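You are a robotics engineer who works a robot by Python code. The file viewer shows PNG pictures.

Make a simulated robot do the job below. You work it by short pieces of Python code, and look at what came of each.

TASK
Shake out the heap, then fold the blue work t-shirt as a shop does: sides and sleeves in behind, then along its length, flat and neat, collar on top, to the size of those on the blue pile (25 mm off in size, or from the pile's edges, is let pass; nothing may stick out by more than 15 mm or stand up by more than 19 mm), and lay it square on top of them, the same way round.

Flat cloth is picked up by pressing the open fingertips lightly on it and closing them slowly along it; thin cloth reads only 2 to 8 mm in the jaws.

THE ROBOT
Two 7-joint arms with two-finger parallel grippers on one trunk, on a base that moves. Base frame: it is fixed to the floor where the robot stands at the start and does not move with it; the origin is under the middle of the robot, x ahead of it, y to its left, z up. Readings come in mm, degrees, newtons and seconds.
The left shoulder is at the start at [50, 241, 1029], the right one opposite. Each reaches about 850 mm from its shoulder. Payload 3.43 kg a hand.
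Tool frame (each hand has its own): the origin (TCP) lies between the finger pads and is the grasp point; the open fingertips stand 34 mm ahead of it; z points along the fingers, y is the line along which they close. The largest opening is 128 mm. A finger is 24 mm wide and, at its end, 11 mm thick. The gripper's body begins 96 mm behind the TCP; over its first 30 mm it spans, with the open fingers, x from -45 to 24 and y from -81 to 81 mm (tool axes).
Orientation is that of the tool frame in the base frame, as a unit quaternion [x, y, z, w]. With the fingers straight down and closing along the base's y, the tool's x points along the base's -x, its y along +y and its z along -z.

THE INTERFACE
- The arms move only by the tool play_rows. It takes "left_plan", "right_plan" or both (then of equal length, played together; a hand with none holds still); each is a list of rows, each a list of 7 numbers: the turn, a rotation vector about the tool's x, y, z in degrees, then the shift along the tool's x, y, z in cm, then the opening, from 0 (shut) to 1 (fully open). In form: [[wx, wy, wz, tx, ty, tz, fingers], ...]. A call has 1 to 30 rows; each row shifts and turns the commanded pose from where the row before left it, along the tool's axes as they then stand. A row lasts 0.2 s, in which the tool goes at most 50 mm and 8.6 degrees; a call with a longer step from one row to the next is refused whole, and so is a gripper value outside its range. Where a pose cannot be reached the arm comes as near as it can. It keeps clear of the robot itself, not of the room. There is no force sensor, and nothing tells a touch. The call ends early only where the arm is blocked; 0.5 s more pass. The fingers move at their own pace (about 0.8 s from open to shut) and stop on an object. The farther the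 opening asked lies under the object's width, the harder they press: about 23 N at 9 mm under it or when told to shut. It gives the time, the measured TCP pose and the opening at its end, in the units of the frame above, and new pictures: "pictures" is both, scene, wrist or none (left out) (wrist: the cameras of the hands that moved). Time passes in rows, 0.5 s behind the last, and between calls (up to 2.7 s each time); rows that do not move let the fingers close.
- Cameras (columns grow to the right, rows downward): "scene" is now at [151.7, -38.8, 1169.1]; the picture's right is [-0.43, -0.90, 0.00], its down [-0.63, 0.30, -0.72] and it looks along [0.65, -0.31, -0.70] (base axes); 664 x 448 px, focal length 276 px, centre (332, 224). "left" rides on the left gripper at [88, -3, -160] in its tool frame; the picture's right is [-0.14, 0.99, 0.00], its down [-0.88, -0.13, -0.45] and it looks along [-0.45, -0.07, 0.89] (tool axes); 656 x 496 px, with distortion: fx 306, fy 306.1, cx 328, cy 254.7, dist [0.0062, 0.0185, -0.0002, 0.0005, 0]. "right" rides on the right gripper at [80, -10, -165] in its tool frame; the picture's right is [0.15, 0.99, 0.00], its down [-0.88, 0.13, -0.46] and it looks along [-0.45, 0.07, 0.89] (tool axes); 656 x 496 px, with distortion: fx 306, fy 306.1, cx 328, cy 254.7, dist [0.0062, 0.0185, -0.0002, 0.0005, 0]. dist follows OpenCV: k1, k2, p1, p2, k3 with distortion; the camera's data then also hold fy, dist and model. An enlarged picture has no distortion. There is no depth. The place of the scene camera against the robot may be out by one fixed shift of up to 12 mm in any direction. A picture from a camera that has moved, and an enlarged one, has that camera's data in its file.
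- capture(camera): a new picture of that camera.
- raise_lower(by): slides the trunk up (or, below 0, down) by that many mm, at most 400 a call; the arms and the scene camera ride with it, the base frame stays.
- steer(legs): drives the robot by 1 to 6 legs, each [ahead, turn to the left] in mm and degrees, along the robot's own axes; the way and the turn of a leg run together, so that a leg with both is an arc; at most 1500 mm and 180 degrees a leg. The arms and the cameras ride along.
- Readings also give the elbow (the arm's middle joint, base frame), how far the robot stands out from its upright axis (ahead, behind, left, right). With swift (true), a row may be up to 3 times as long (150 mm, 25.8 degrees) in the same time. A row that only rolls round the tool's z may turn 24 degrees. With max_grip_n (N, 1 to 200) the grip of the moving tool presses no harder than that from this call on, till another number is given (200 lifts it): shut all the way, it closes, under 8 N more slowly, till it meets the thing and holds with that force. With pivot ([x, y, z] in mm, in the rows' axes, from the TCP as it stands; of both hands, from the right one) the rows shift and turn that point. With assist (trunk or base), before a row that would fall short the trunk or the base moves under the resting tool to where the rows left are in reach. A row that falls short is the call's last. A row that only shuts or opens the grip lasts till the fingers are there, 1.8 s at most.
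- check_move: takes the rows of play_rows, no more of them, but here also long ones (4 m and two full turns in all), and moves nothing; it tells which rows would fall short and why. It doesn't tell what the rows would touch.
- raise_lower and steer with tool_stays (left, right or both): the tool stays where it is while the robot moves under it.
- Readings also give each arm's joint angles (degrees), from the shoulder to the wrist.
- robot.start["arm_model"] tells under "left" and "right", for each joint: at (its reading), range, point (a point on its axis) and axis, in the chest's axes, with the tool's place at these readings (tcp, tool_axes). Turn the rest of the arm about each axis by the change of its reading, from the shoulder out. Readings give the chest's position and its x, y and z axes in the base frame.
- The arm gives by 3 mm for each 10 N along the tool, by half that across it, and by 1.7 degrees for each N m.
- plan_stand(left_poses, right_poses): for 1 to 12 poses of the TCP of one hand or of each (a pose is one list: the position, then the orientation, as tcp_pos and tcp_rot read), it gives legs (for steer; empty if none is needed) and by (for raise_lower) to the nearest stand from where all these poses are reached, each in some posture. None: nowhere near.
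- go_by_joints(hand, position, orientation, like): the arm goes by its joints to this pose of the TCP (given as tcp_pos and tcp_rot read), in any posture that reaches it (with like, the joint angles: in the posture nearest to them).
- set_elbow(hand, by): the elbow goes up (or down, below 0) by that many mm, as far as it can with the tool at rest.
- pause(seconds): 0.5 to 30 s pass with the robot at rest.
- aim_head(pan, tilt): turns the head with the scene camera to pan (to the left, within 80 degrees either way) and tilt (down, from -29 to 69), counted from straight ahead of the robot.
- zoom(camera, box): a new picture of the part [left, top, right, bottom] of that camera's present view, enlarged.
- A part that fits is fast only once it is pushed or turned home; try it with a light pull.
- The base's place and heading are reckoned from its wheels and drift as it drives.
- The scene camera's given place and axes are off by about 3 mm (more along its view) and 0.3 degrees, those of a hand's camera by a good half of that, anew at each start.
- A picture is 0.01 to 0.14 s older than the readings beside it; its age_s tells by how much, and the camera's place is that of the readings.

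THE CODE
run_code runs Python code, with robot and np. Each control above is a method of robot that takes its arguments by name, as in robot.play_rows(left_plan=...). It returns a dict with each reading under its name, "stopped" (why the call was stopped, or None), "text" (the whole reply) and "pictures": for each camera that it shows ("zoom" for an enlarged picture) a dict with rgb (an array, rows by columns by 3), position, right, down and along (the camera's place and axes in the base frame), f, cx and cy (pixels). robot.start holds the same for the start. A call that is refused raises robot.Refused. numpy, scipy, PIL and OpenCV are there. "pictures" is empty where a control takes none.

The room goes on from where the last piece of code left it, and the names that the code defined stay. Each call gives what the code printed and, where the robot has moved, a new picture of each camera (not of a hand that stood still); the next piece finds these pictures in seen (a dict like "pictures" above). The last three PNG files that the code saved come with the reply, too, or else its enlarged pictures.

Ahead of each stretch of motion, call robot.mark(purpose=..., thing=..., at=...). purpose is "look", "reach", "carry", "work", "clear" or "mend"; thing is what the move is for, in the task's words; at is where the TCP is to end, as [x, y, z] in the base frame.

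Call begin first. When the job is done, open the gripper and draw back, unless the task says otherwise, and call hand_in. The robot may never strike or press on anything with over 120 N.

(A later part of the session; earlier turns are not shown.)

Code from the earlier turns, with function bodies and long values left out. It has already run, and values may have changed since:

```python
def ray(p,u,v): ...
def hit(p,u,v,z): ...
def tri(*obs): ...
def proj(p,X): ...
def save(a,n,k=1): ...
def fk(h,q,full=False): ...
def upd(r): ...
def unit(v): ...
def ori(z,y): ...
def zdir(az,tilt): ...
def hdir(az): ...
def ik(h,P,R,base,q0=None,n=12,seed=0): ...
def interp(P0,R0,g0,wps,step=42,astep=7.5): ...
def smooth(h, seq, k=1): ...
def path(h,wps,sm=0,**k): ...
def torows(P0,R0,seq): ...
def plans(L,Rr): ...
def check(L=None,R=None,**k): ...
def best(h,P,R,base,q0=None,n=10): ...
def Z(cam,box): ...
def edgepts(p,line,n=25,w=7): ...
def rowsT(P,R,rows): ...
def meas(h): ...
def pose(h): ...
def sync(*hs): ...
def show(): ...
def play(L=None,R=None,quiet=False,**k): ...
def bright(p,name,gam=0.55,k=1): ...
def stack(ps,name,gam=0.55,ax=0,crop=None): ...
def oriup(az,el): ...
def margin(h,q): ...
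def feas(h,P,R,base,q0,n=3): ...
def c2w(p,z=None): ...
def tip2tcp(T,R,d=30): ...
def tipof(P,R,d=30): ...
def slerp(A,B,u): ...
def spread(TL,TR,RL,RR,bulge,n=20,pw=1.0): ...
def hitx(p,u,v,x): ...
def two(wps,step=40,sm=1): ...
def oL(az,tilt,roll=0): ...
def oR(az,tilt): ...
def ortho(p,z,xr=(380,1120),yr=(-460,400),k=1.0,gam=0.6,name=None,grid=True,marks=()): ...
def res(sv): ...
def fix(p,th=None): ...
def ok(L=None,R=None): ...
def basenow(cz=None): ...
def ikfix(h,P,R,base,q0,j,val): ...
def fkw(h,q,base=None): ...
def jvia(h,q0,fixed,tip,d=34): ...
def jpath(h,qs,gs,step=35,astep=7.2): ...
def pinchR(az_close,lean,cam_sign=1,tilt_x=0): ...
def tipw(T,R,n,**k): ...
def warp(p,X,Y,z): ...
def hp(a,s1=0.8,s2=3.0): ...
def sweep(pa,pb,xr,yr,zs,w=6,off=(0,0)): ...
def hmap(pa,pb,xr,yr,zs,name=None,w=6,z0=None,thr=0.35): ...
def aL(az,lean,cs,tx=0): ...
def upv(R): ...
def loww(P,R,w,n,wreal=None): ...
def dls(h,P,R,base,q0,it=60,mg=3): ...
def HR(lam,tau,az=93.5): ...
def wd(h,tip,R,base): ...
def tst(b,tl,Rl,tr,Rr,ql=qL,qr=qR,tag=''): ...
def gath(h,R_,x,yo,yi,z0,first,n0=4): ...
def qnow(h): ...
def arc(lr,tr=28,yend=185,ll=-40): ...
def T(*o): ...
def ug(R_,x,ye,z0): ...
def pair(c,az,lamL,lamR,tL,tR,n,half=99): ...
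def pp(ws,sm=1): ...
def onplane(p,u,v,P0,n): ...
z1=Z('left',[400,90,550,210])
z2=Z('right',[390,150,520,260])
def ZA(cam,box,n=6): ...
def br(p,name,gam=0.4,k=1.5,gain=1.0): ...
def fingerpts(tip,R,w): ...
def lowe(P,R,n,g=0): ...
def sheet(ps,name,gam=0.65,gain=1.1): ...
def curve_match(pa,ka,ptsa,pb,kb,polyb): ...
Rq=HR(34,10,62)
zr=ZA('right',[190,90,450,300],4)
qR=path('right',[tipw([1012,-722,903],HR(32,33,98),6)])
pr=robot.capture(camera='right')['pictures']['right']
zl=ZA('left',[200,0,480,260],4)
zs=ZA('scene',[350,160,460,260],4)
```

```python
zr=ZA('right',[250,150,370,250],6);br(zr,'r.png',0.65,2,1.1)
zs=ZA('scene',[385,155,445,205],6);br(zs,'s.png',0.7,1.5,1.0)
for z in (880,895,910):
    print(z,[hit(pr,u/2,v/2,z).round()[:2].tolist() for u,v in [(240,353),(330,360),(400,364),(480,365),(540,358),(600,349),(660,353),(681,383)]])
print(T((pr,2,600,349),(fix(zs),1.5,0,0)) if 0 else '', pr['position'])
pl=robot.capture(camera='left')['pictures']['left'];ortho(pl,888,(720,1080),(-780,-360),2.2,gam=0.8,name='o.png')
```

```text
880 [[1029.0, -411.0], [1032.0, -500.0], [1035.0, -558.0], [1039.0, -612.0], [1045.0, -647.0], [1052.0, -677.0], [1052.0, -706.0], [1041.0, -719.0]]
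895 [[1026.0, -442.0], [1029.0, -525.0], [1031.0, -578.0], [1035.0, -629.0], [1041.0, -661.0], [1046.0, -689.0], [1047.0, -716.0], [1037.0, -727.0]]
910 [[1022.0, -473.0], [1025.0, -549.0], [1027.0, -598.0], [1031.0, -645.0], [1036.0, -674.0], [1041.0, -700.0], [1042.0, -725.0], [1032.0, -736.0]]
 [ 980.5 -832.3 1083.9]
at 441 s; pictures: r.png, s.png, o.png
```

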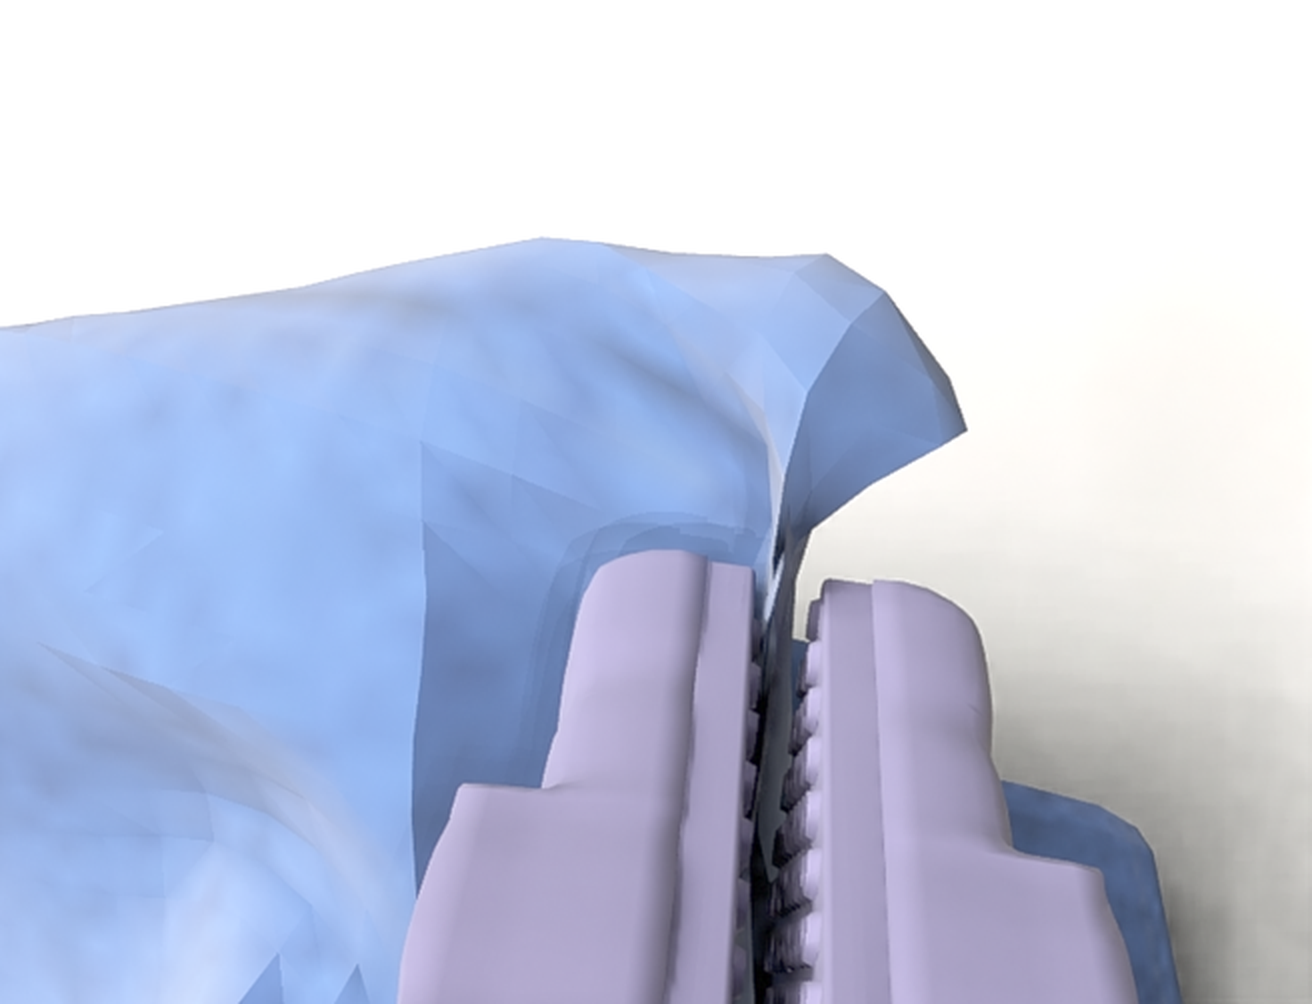

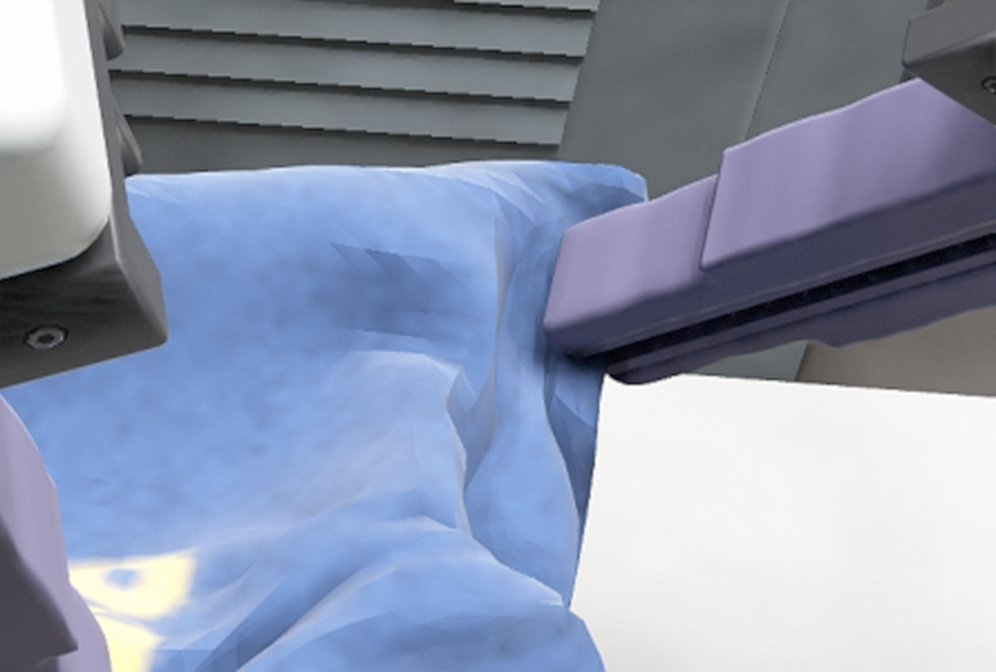

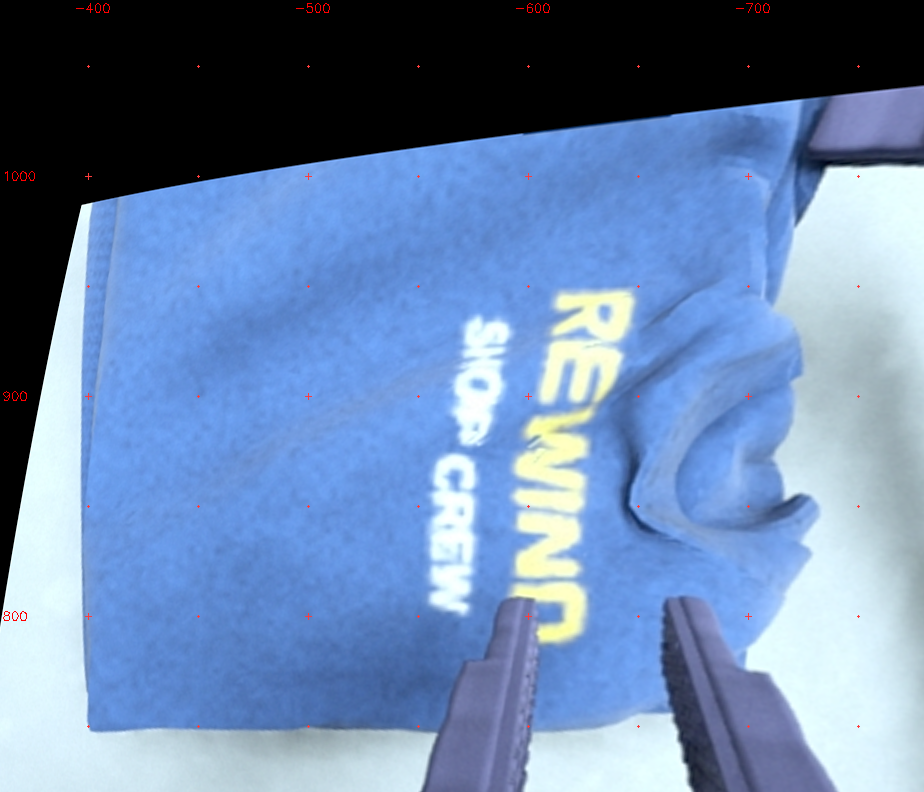

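```python
RN=pinchR(15,20,-1,15);print(RN.as_matrix().round(2).T,np.degrees((pose('left')[1].inv()*RN).magnitude()))
qL=path('left',[tipw([765,-700,930],RN,11,g=34/128)])
print(ok(qL,None))
if ok(qL,None)[0]:
    robot.mark(purpose='mend',thing='near shoulder of the t-shirt',at=[float(v) for v in qL[-1][0]])
    play(qL,None)
    pl=robot.capture(camera='left')['pictures']['left'];bright(pl,'l.png',0.8,2)
    zs=ZA('scene',[370,205,450,285],4);br(zs,'s.png',0.7,1.5,1.0)
```

```text
[[ 0.2 -1.   0.2]
 [-0.9 -0.2 -0.3]
 [ 0.4 -0.2 -0.9]] 85.73727687511003
(True, 'every row is in reach')
left rows 11 err [-0.4  0.2 -0.3] deg 0.2
left [ 751.5 -694.2  960.6] z [0.39, -0.16, -0.91] y [-0.91, -0.24, -0.34] w 34.0 q [102.7, -8.7, -112.9, 78.3, -96.0, 57.2, 12.6] elb [588.0, -382.0, 1276.0]
right [ 995.3 -739.9  927.9] z [0.48, 0.51, -0.71] y [0.12, -0.84, -0.53] w 3.1 q [72.1, 23.8, -70.5, 36.2, -77.7, 49.0, 0.9] elb [587.0, -907.0, 1134.0]
t 443.8 base [246.5, -566.1, 1.7] chest [246.4, -569.3, 1217.1] head [5.0, 47.0]
at 444 s; pictures: scene, left, l.png, s.png
```

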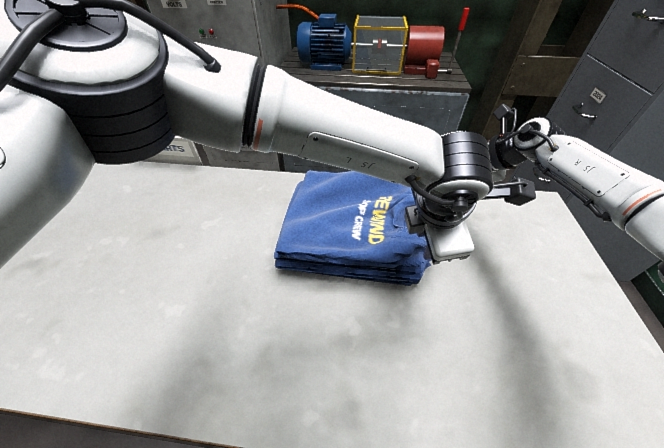

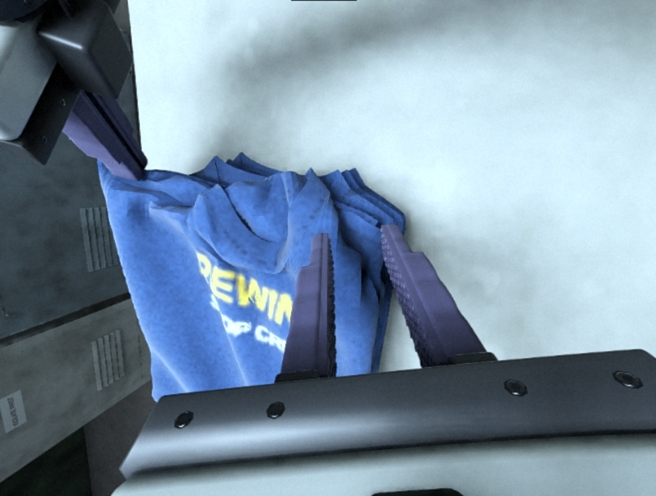

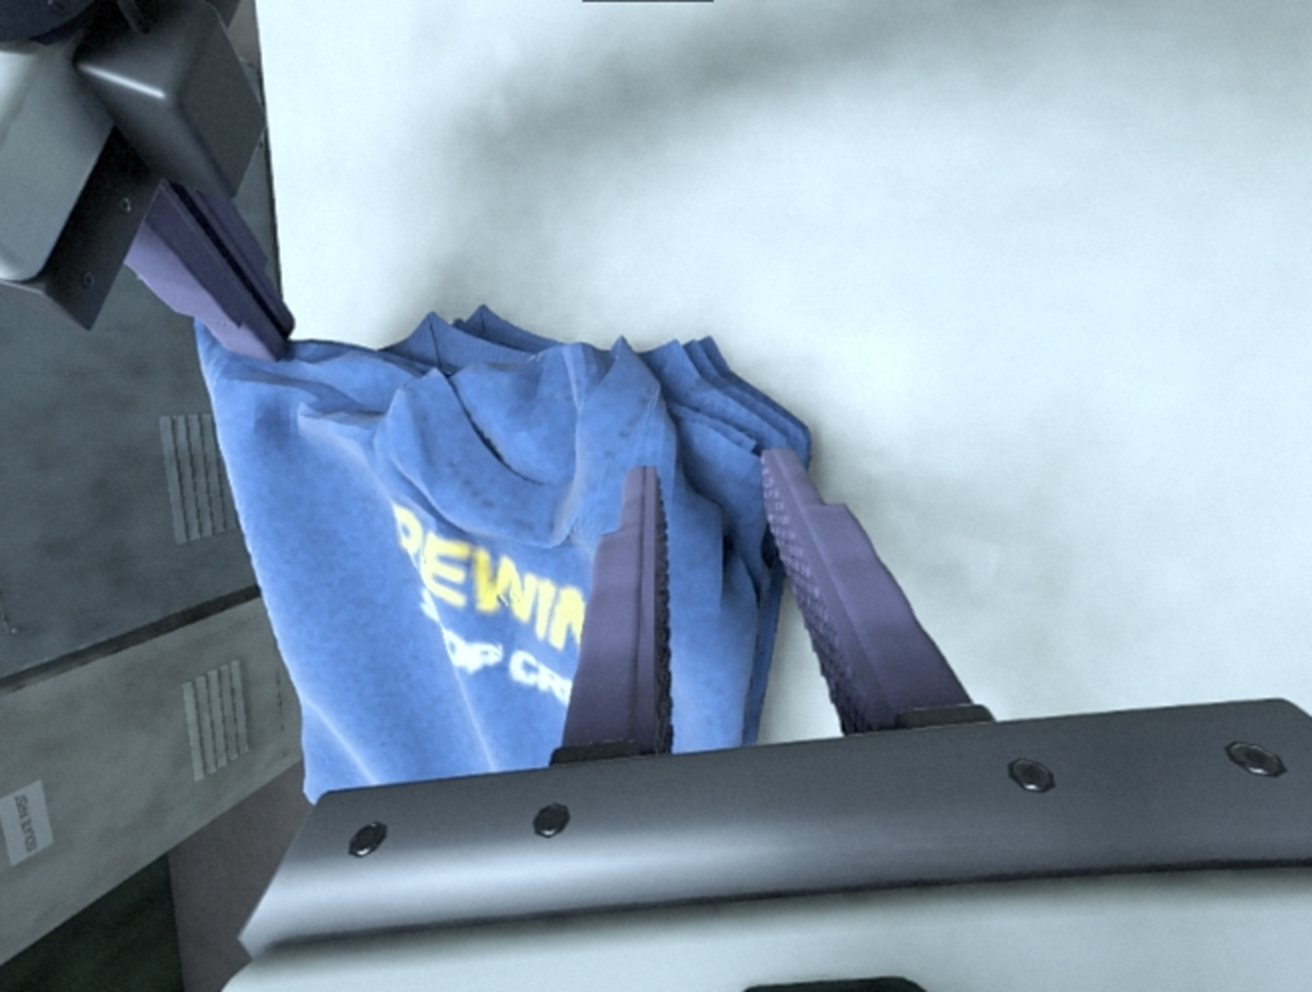

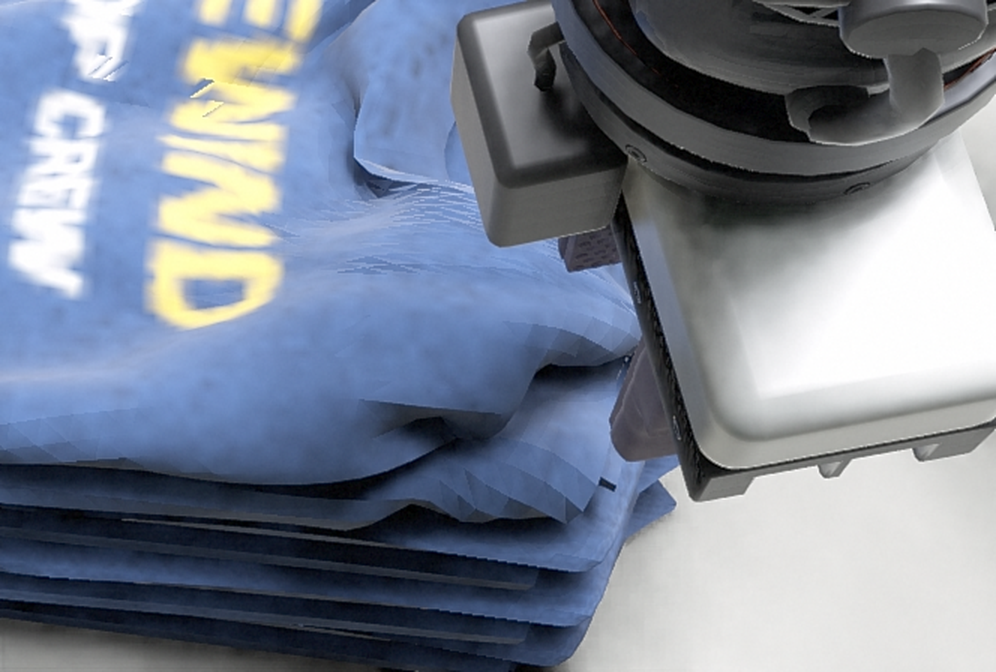

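```python
zlA=ZA('left',[270,150,420,320],6);br(zlA,'l.png',0.85,2,1.0)
zlB=ZA('left',[90,140,270,270],6);br(zlB,'r.png',0.85,2,1.0)
zsA=zs
ortho(pl,885,(720,1080),(-780,-360),2.2,gam=0.8,name='o.png')
```

```text
at 444 s; pictures: l.png, r.png, o.png
```

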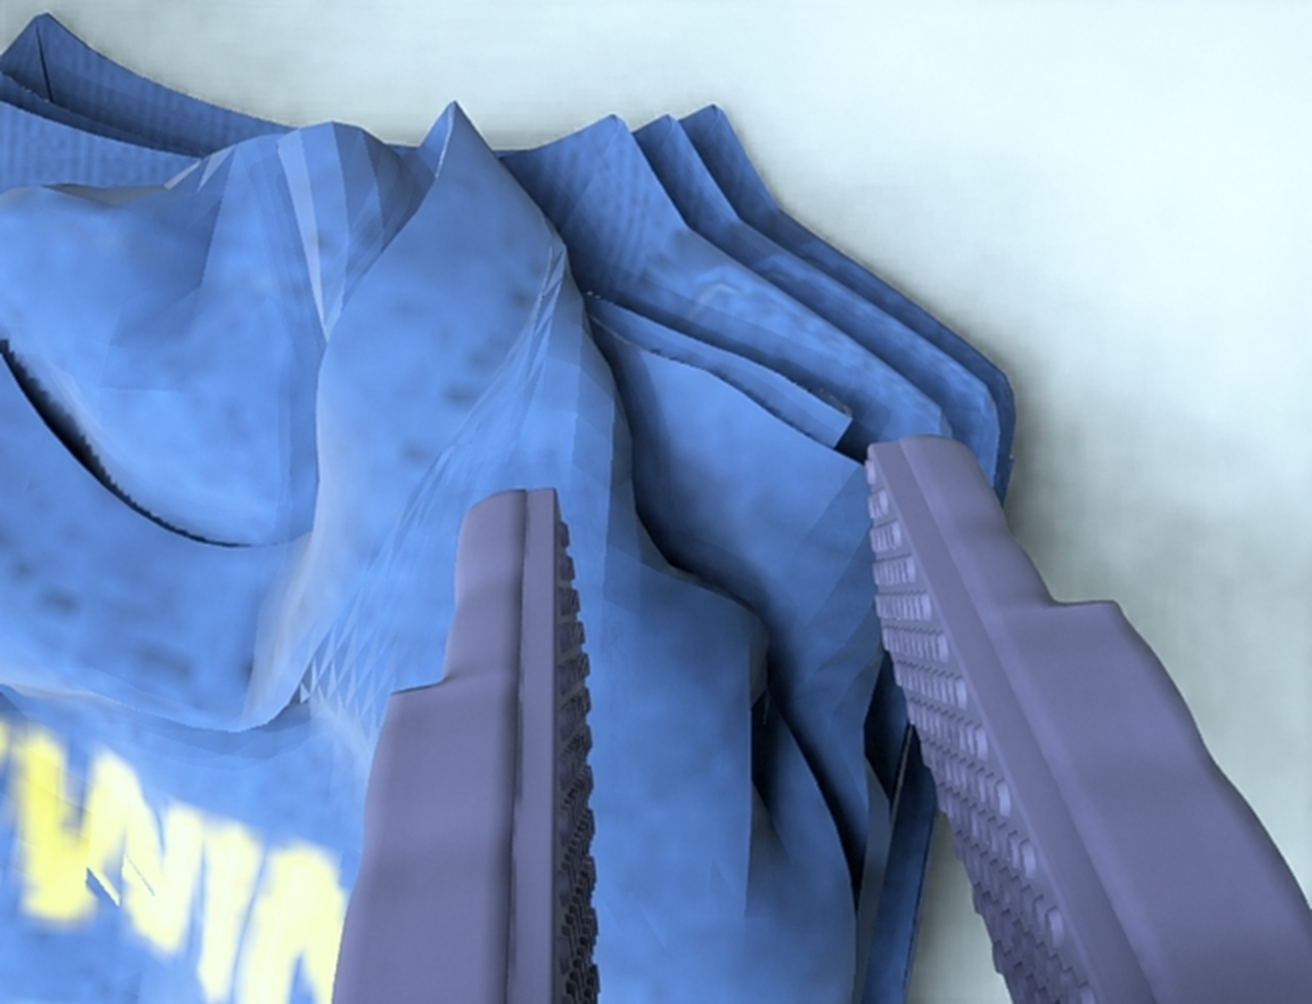

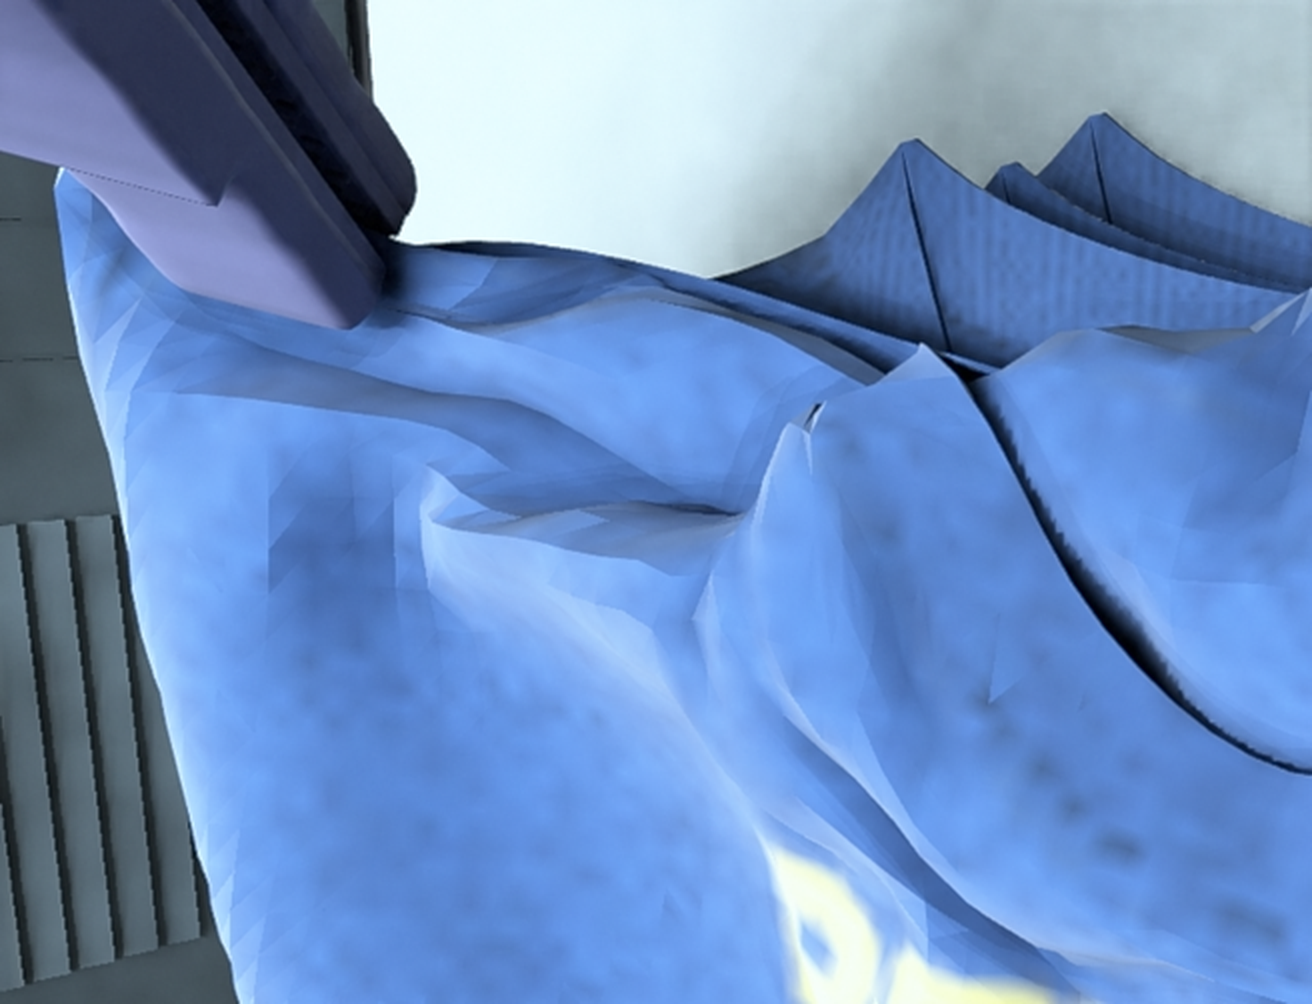

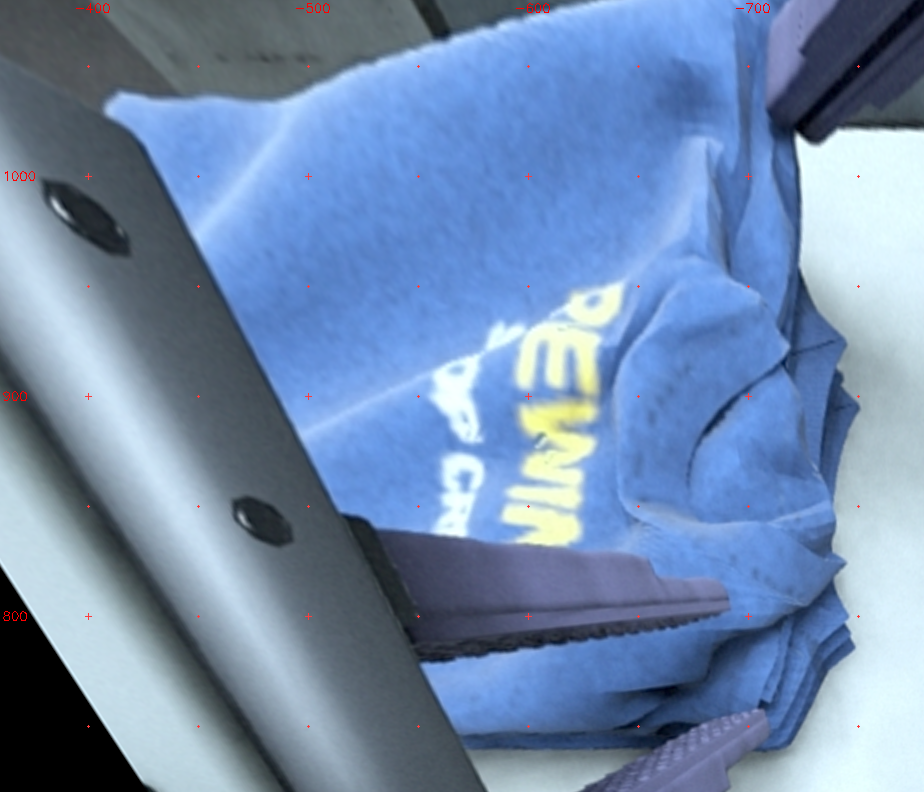

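```python
print('z1',z1['position'],z1['rgb'].shape)
for nm,u,v,z in [('N',535,397,868),('J',492,352,872),('corner',385,80,878),('R top',185,392,882),('R bot',88,408,882),('edge',100,137,880),('edge2',260,99,882)]: print(nm,hit(z1,u,v,z).round())
for nm,u,v,z in [("N'",1155-656,193,868),("J'",1095-656,238,872),("F'",1030-656,340,878),('tuck',800-656,365,878),('D',690-656,140,882)]: print(nm,hit(z2,u,v,z).round())
print('edge near',T((fix(zsA),1.5,545,366),(zlA,2,668,562)),T((fix(zsA),1.5,505,420),(zlA,2,765,625)),T((fix(zsA),1.5,360,400),(zlA,2,747,915)),T((fix(zsA),1.5,590,365),(zlA,2,632,450)),T((fix(zsA),1.5,628,356),(zlA,2,592,330)))
ortho(z1,880,(850,1100),(-780,-560),3,gam=0.8,name='o.png')
```

```text
z1 [ 944.7 -409.2 1225.6] (502, 656, 3)
N [ 953. -762.  868.]
J [ 968. -743.  872.]
corner [1051. -705.  878.]
R top [ 967. -628.  882.]
R bot [ 966. -597.  882.]
edge [1041. -610.  880.]
edge2 [1047. -660.  882.]
N' [ 802. -761.  868.]
J' [ 788. -746.  872.]
F' [ 759. -731.  878.]
tuck [ 745. -672.  878.]
D [ 796. -633.  882.]
edge near (array([ 782., -687.,  894.]), [0.2, 0.2]) (array([ 769., -678.,  887.]), [0.8, 0.8]) (array([ 762., -640.,  899.]), [0.0, 0.0]) (array([ 791., -701.,  886.]), [0.6, 0.6]) (array([ 804., -714.,  875.]), [0.0, 0.0])
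at 444 s; pictures: o.png
```

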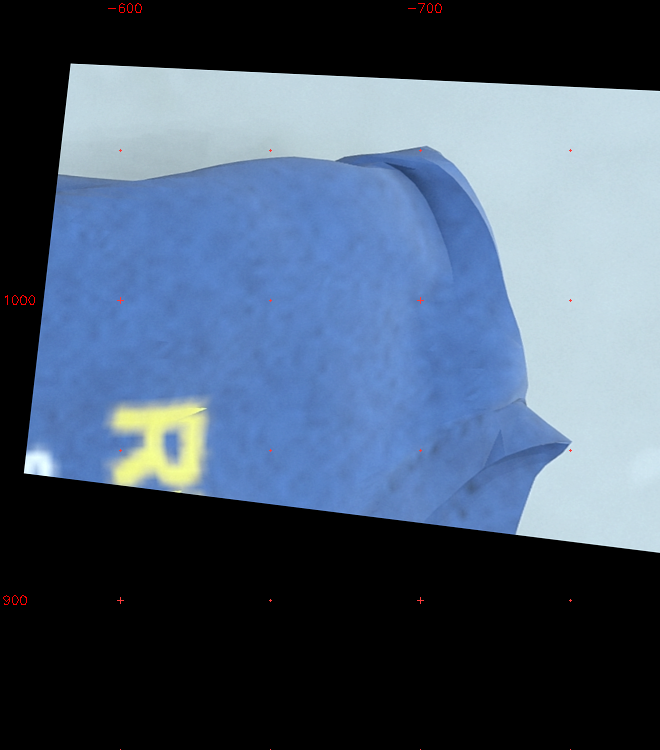

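```python
Rh=HR(32,33,98)
RF=oL(-38,42);print(RF.as_matrix().round(2).T,np.degrees((pose('left')[1].inv()*RF).magnitude()))
qR=path('right',[tipw([1006,-716,888],Rh,2),tipw([1006,-716,892],Rh,2,g=28/128),tipw([1003,-750,915],Rh,2),tipw([1000,-835,935],HR(38,28,98),4)])
qL=path('left',[tipw([765,-700,930],RN,3),tipw([820,-690,955],RN,2),tipw([900,-690,950],RF,7,g=44/128)])
print(ok(qL,qR))
if ok(qL,qR)[0]:
    robot.mark(purpose='mend',thing='far shoulder of the t-shirt',at=[float(v) for v in qL[-1][0]])
    play(qL,qR)
    pl=robot.capture(camera='left')['pictures']['left'];bright(pl,'l.png',0.8,2)
    pr=robot.capture(camera='right')['pictures']['right'];bright(pr,'r.png',0.65,2)
```

```text
[[ 0.6 -0.5  0.7]
 [-0.6 -0.8  0. ]
 [ 0.5 -0.4 -0.7]] 45.861923411596
(False, 'right hand would fall short: row 9, 10 (row 9: the arm is stretched; short by 6.0 mm and 1.0 degrees; no clear posture reaches the last pose from here; it does with the base 100.0 mm ahead and 0.0 to the left; it does with the tool turned by [3.0, -23.0, -18.0] degrees about the base axes; with assist the robot looks for a place from which the rows are in reach)')
at 444 s; pictures: scene
```

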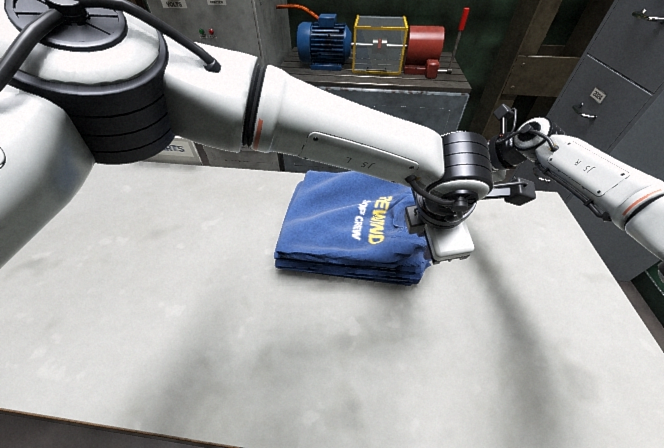

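```python
Rw=HR(42,22,100)
qR=path('right',[tipw([1006,-716,888],Rh,2),tipw([1006,-716,892],Rh,2,g=28/128),tipw([1000,-750,915],Rh,2),tipw([950,-815,925],Rw,4)])
print(ok(qL,qR))
if ok(qL,qR)[0]:
    robot.mark(purpose='mend',thing='far shoulder of the t-shirt',at=[float(v) for v in qL[-1][0]])
    play(qL,qR)
    pl=robot.capture(camera='left')['pictures']['left'];bright(pl,'l.png',0.8,2)
    pr=robot.capture(camera='right')['pictures']['right'];bright(pr,'r.png',0.65,2)
```

```text
(True, 'every row is in reach')
left rows 12 err [ 0.3  0.3 -0.5] deg 0.2
right rows 12 err [-2.2  0.1  1.1] deg 0.3
left [ 882.4 -675.7  974.8] z [0.53, -0.41, -0.74] y [-0.61, -0.79, 0.0] w 46.9 q [94.4, -0.3, -111.0, 64.9, -102.7, 36.0, 38.7] elb [599.0, -337.0, 1233.0]
right [ 938.9 -837.9  949.5] z [0.27, 0.67, -0.69] y [0.13, -0.73, -0.67] w 28.1 q [77.7, 23.2, -63.2, 7.9, -66.0, 79.3, -24.2] elb [595.0, -905.0, 1163.0]
t 447.6 base [246.5, -566.1, 1.7] chest [246.3, -569.4, 1216.4] head [5.0, 47.0]
at 448 s; pictures: scene, right, left, l.png, r.png
```

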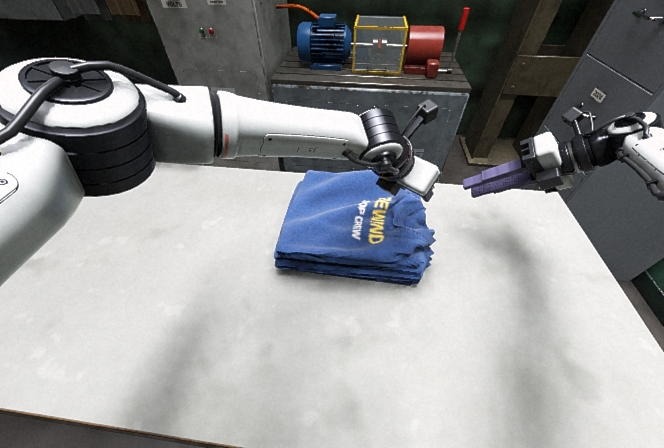

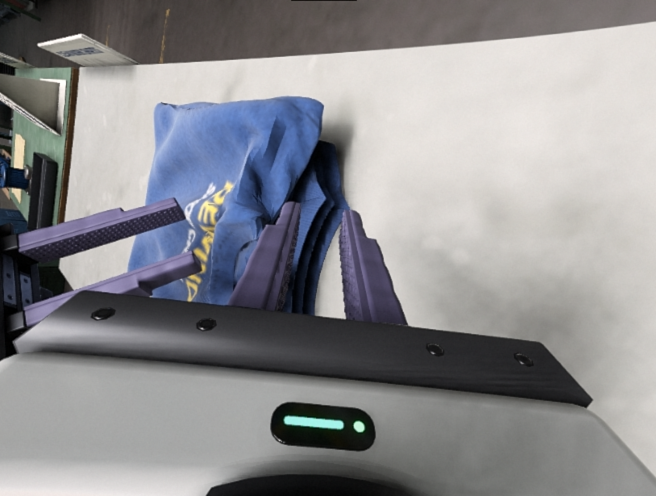

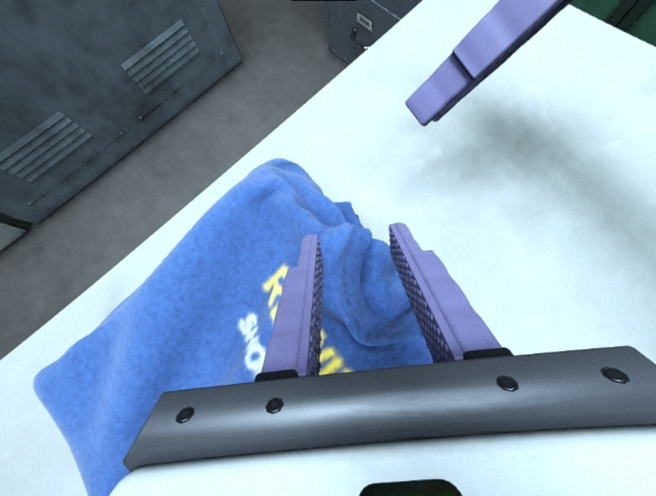

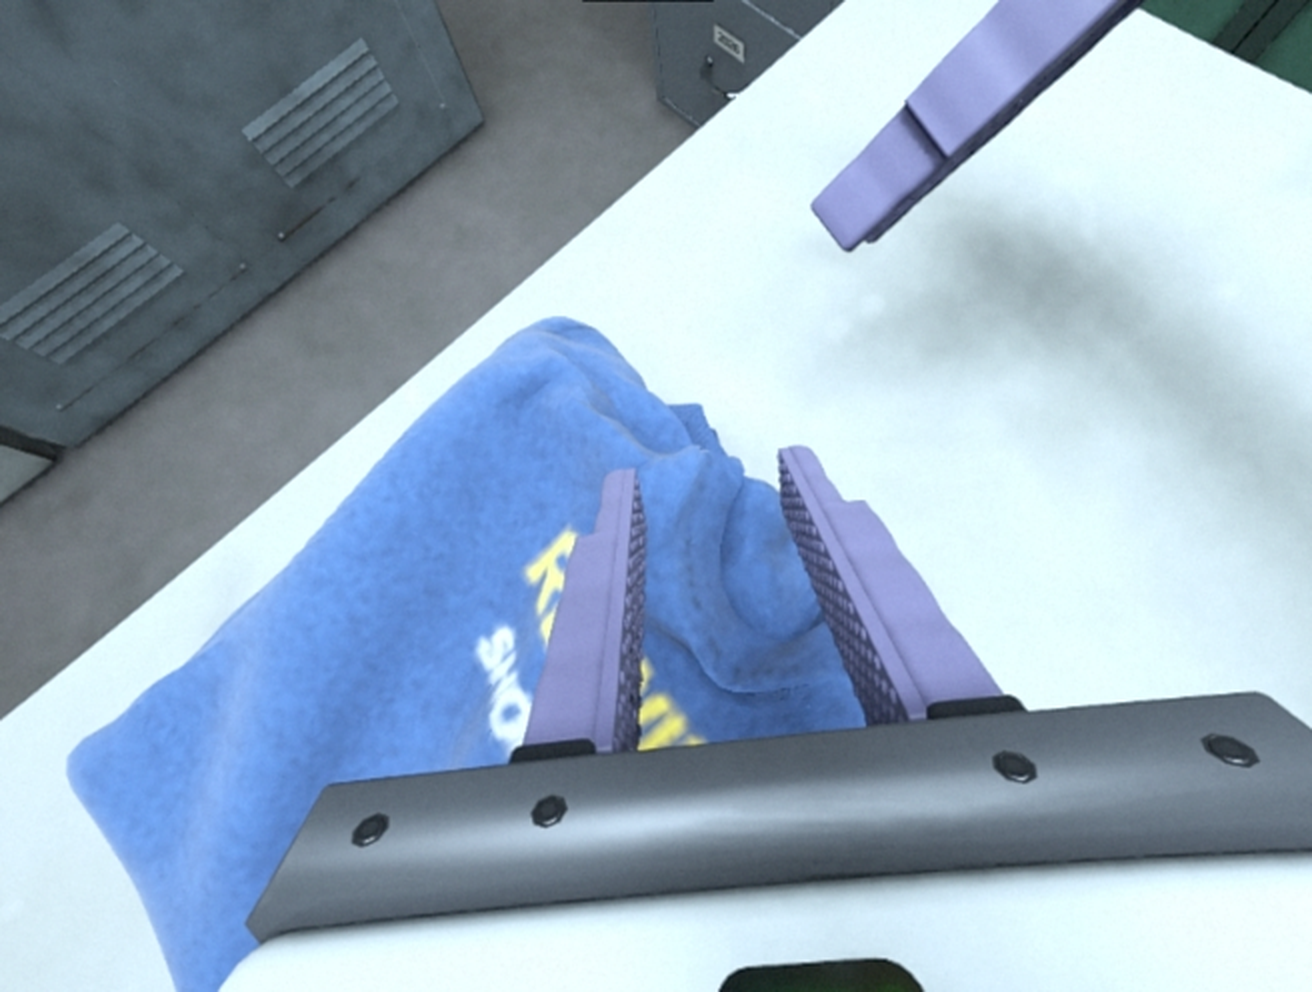

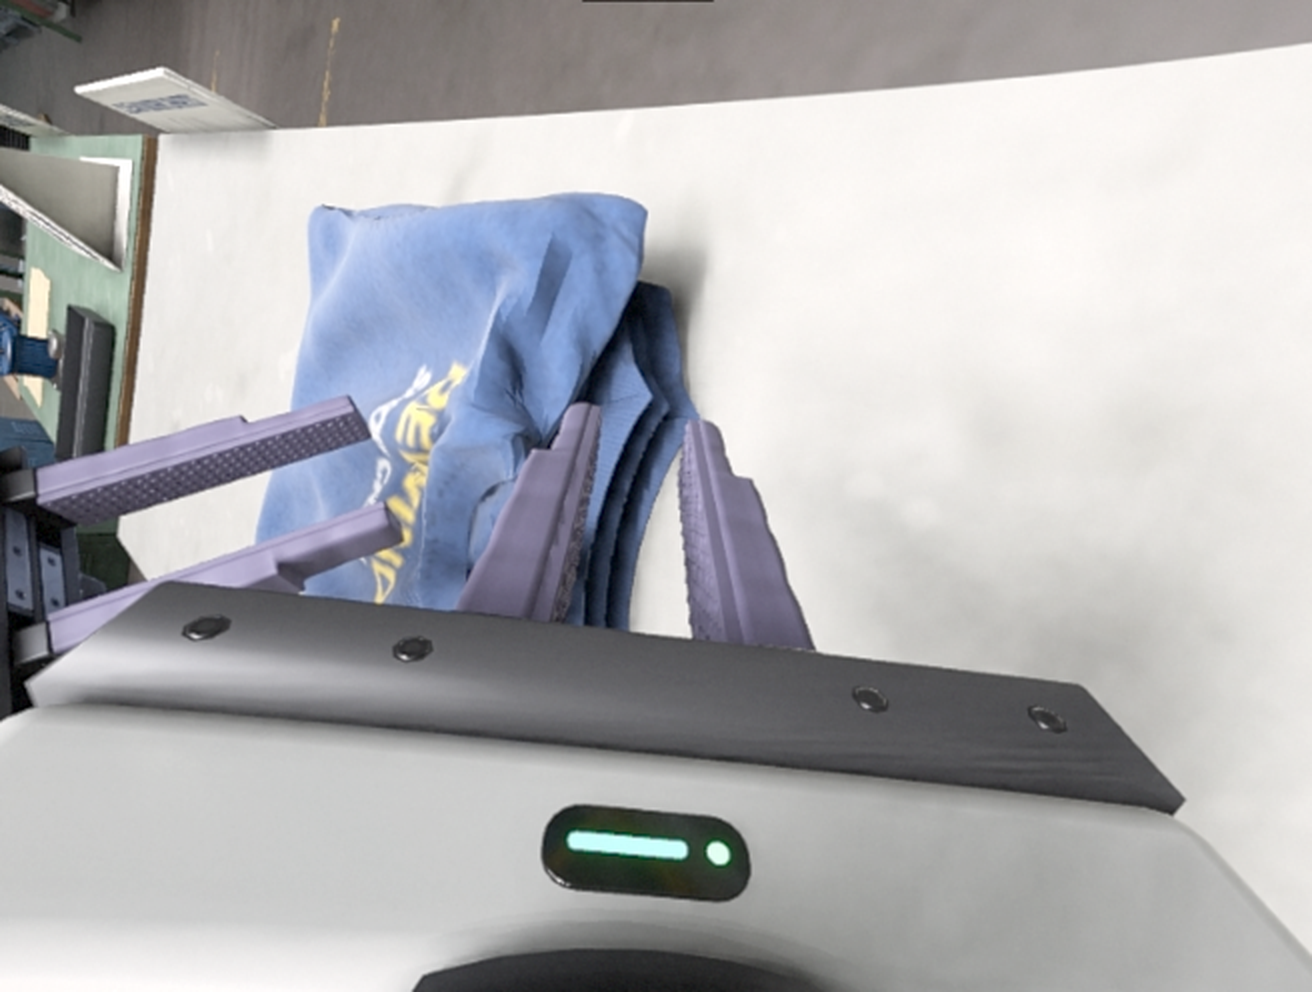

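```python
zl=ZA('left',[250,145,410,310],6);zr=ZA('right',[195,90,335,270],6)
br(zl,'l.png',0.85,2,1.0);br(zr,'r.png',0.65,2,1.05);print(zl['position'],zr['position'])
```

```text
[ 854.6 -647.4 1155. ] [ 966.9 -950.8 1087.7]
at 448 s; pictures: l.png, r.png
```

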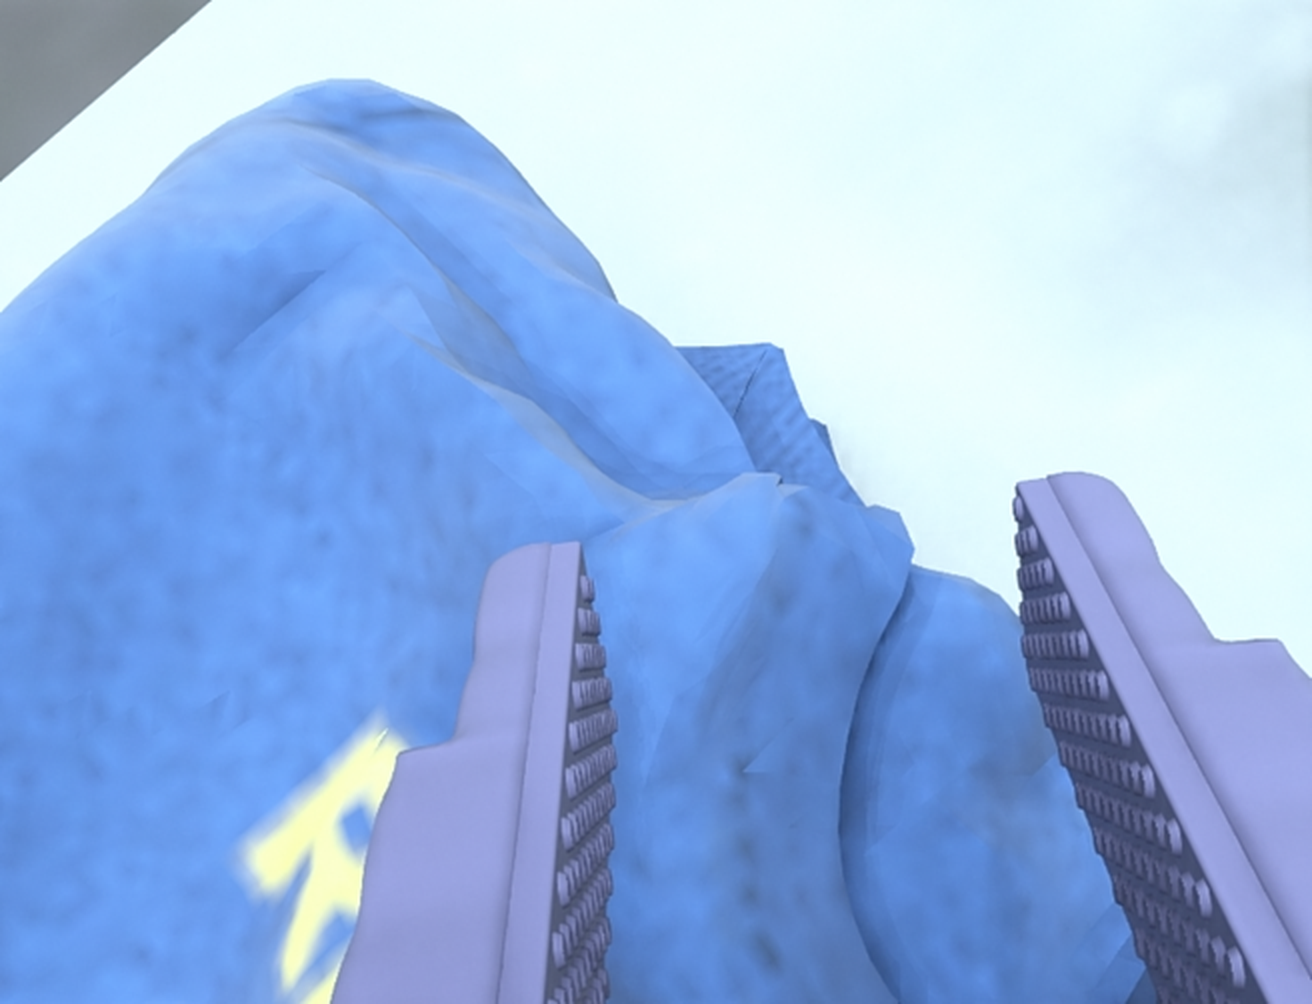

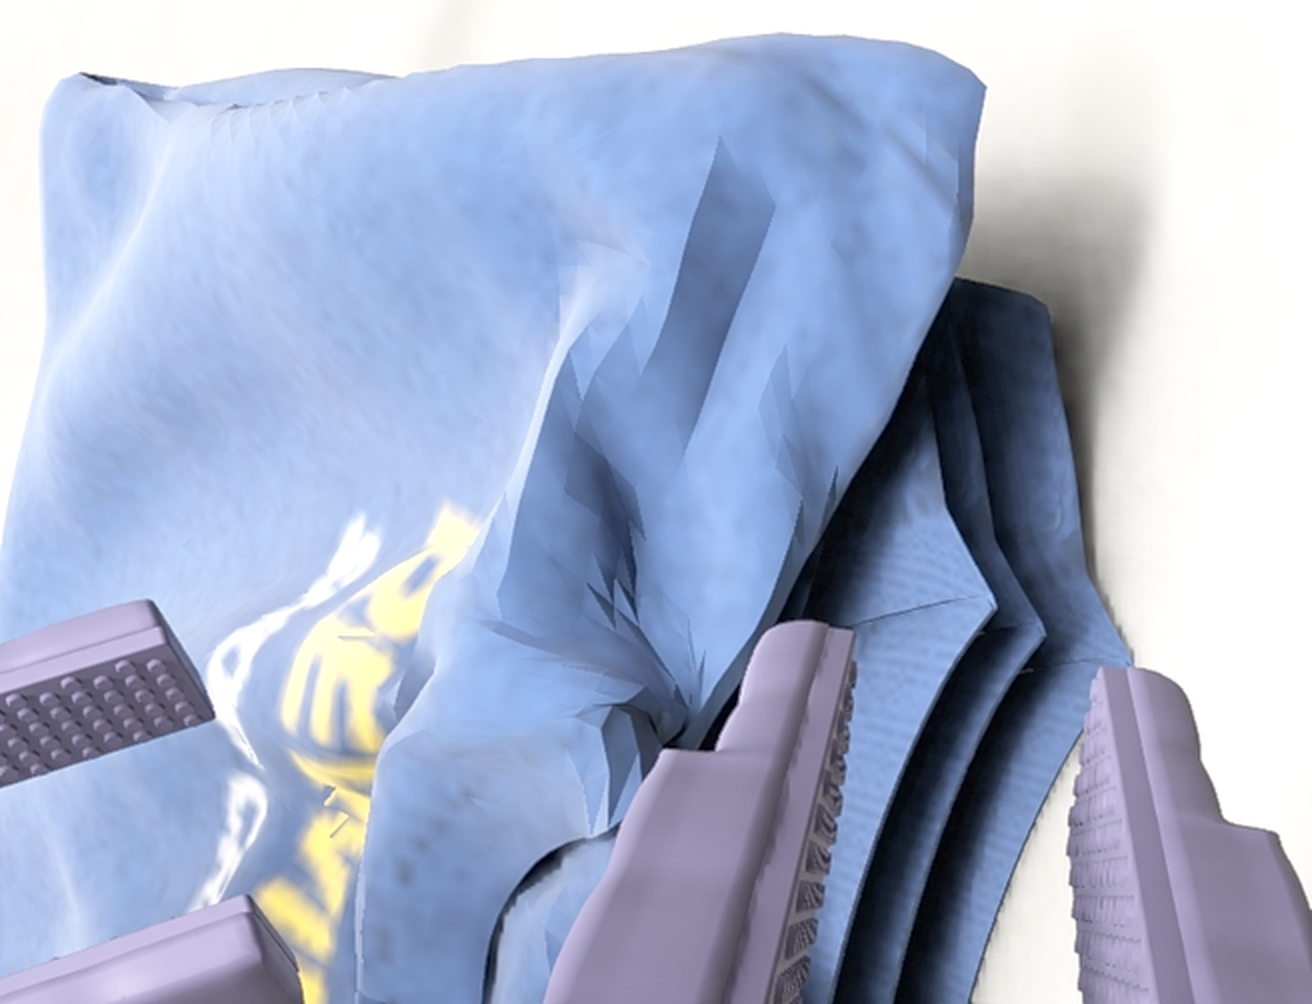

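```python
k=2
print('Nv',T((zl,k,913,552),(zr,k,595,835)),T((zl,k,900,515),(zr,k,610,825)))
print('J',T((zl,k,780,478),(zr,k,608,706)),T((zl,k,748,475),(zr,k,580,715)))
print('stitch',T((zl,k,765,945),(zr,k,405,875)),T((zl,k,790,530),(zr,k,570,728)))
print('R',T((zl,k,380,715),(zr,k,447,502)))
print('ridge',T((zl,k,410,290),(zr,k,600,310)),T((zl,k,495,385),(zr,k,540,400)),T((zl,k,640,505),(zr,k,490,625)))
print('seam');curve_match(zl,2,[(370,80),(455,115),(520,175),(615,300),(680,350),(750,460)],zr,2,[(900,40),(985,90),(972,210),(955,275),(890,420),(830,520),(760,640),(700,735)])
print('band');curve_match(zl,2,[(910,570),(870,660),(842,800)],zr,2,[(600,835),(550,853),(510,900),(485,990)])
for z in (875,890): print(z,[hit(zr,u/2,v/2,z).round()[:2].tolist() for u,v in [(75,73),(180,87),(310,70),(400,76),(600,55),(770,33),(900,40),(985,90)]])
```

```text
Nv (array([ 906., -716.,  897.]), [0.5, 0.5]) (array([ 910., -720.,  898.]), [1.7, 1.7])
J (array([ 928., -711.,  897.]), [0.5, 0.5]) (array([ 927., -708.,  901.]), [3.1, 3.1])
stitch (array([ 881., -662.,  896.]), [0.7, 0.7]) (array([ 921., -706.,  899.]), [0.4, 0.4])
R (array([ 949., -644.,  891.]), [2.9, 2.9])
ridge (array([ 990., -692.,  901.]), [1.6, 1.6]) (array([ 970., -690.,  906.]), [4.4, 4.4]) (array([ 935., -692.,  910.]), [0.3, 0.3])
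seam
(370, 80) [973.  83.] [1047. -723.  860.] [0.0, 0.0]
(455, 115) [975. 184.] [1030.4 -729.1  859.4] [0.1, 0.1]
(520, 175) [950. 285.] [1013.1 -729.1  859. ] [0.0, 0.0]
(615, 300) [869. 456.] [ 981.3 -723.1  862.3] [0.2, 0.2]
(680, 350) [820. 537.] [ 964.7 -722.7  868.3] [0.3, 0.3]
(750, 460) [751. 654.] [ 941.2 -716.2  871.7] [0.2, 0.2]
band
(910, 570) [600. 835.] [ 905.  -714.8  894.9] [0.1, 0.1]
(870, 660) [596. 836.] [ 901.4 -702.9  885.9] [0.0, 0.0]
(842, 800) [539. 866.] [ 889.8 -685.2  883.5] [0.1, 0.1]
875 [[1031.0, -393.0], [1030.0, -459.0], [1036.0, -524.0], [1036.0, -564.0], [1043.0, -636.0], [1048.0, -685.0], [1048.0, -719.0], [1041.0, -741.0]]
890 [[1026.0, -432.0], [1025.0, -493.0], [1031.0, -554.0], [1032.0, -591.0], [1038.0, -658.0], [1043.0, -704.0], [1042.0, -735.0], [1035.0, -756.0]]
at 448 s; pictures: none, as the robot has not moved
```

```python
RF=oL(-52,42)
qL=path('left',[tipw([917,-699,920],RF,3,g=50/128),tipw([920,-703,884],RF,3),tipw([920,-703,883],RF,4,g=0),tipw([920,-703,883],RF,1)])
print(ok(qL,None))
if ok(qL,None)[0]:
    robot.mark(purpose='mend',thing='far neck point of the t-shirt',at=[float(v) for v in qL[-1][0]])
    play(qL,None)
    zl=ZA('left',[250,145,430,330],3);zr=ZA('right',[195,90,335,290],3)
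    br(zl,'l.png',0.85,1.5,1.0);br(zr,'r.png',0.65,1.5,1.05)
```

```text
(True, 'every row is in reach')
left rows 11 err [ 0.3  1.1 -0.5] deg 0.3
left [ 906.3 -684.   907.8] z [0.41, -0.53, -0.74] y [-0.79, -0.61, -0.0] w 4.4 q [79.2, -5.4, -99.9, 41.0, -82.8, 34.4, -11.4] elb [591.0, -366.0, 1155.0]
right [ 938.9 -837.9  949.4] z [0.27, 0.67, -0.69] y [0.13, -0.73, -0.67] w 28.1 q [77.7, 23.2, -63.2, 7.9, -66.0, 79.3, -24.2] elb [595.0, -905.0, 1163.0]
t 456.1 base [246.5, -566.1, 1.7] chest [246.3, -569.3, 1216.4] head [5.0, 47.0]
at 456 s; pictures: scene, left, l.png, r.png
```

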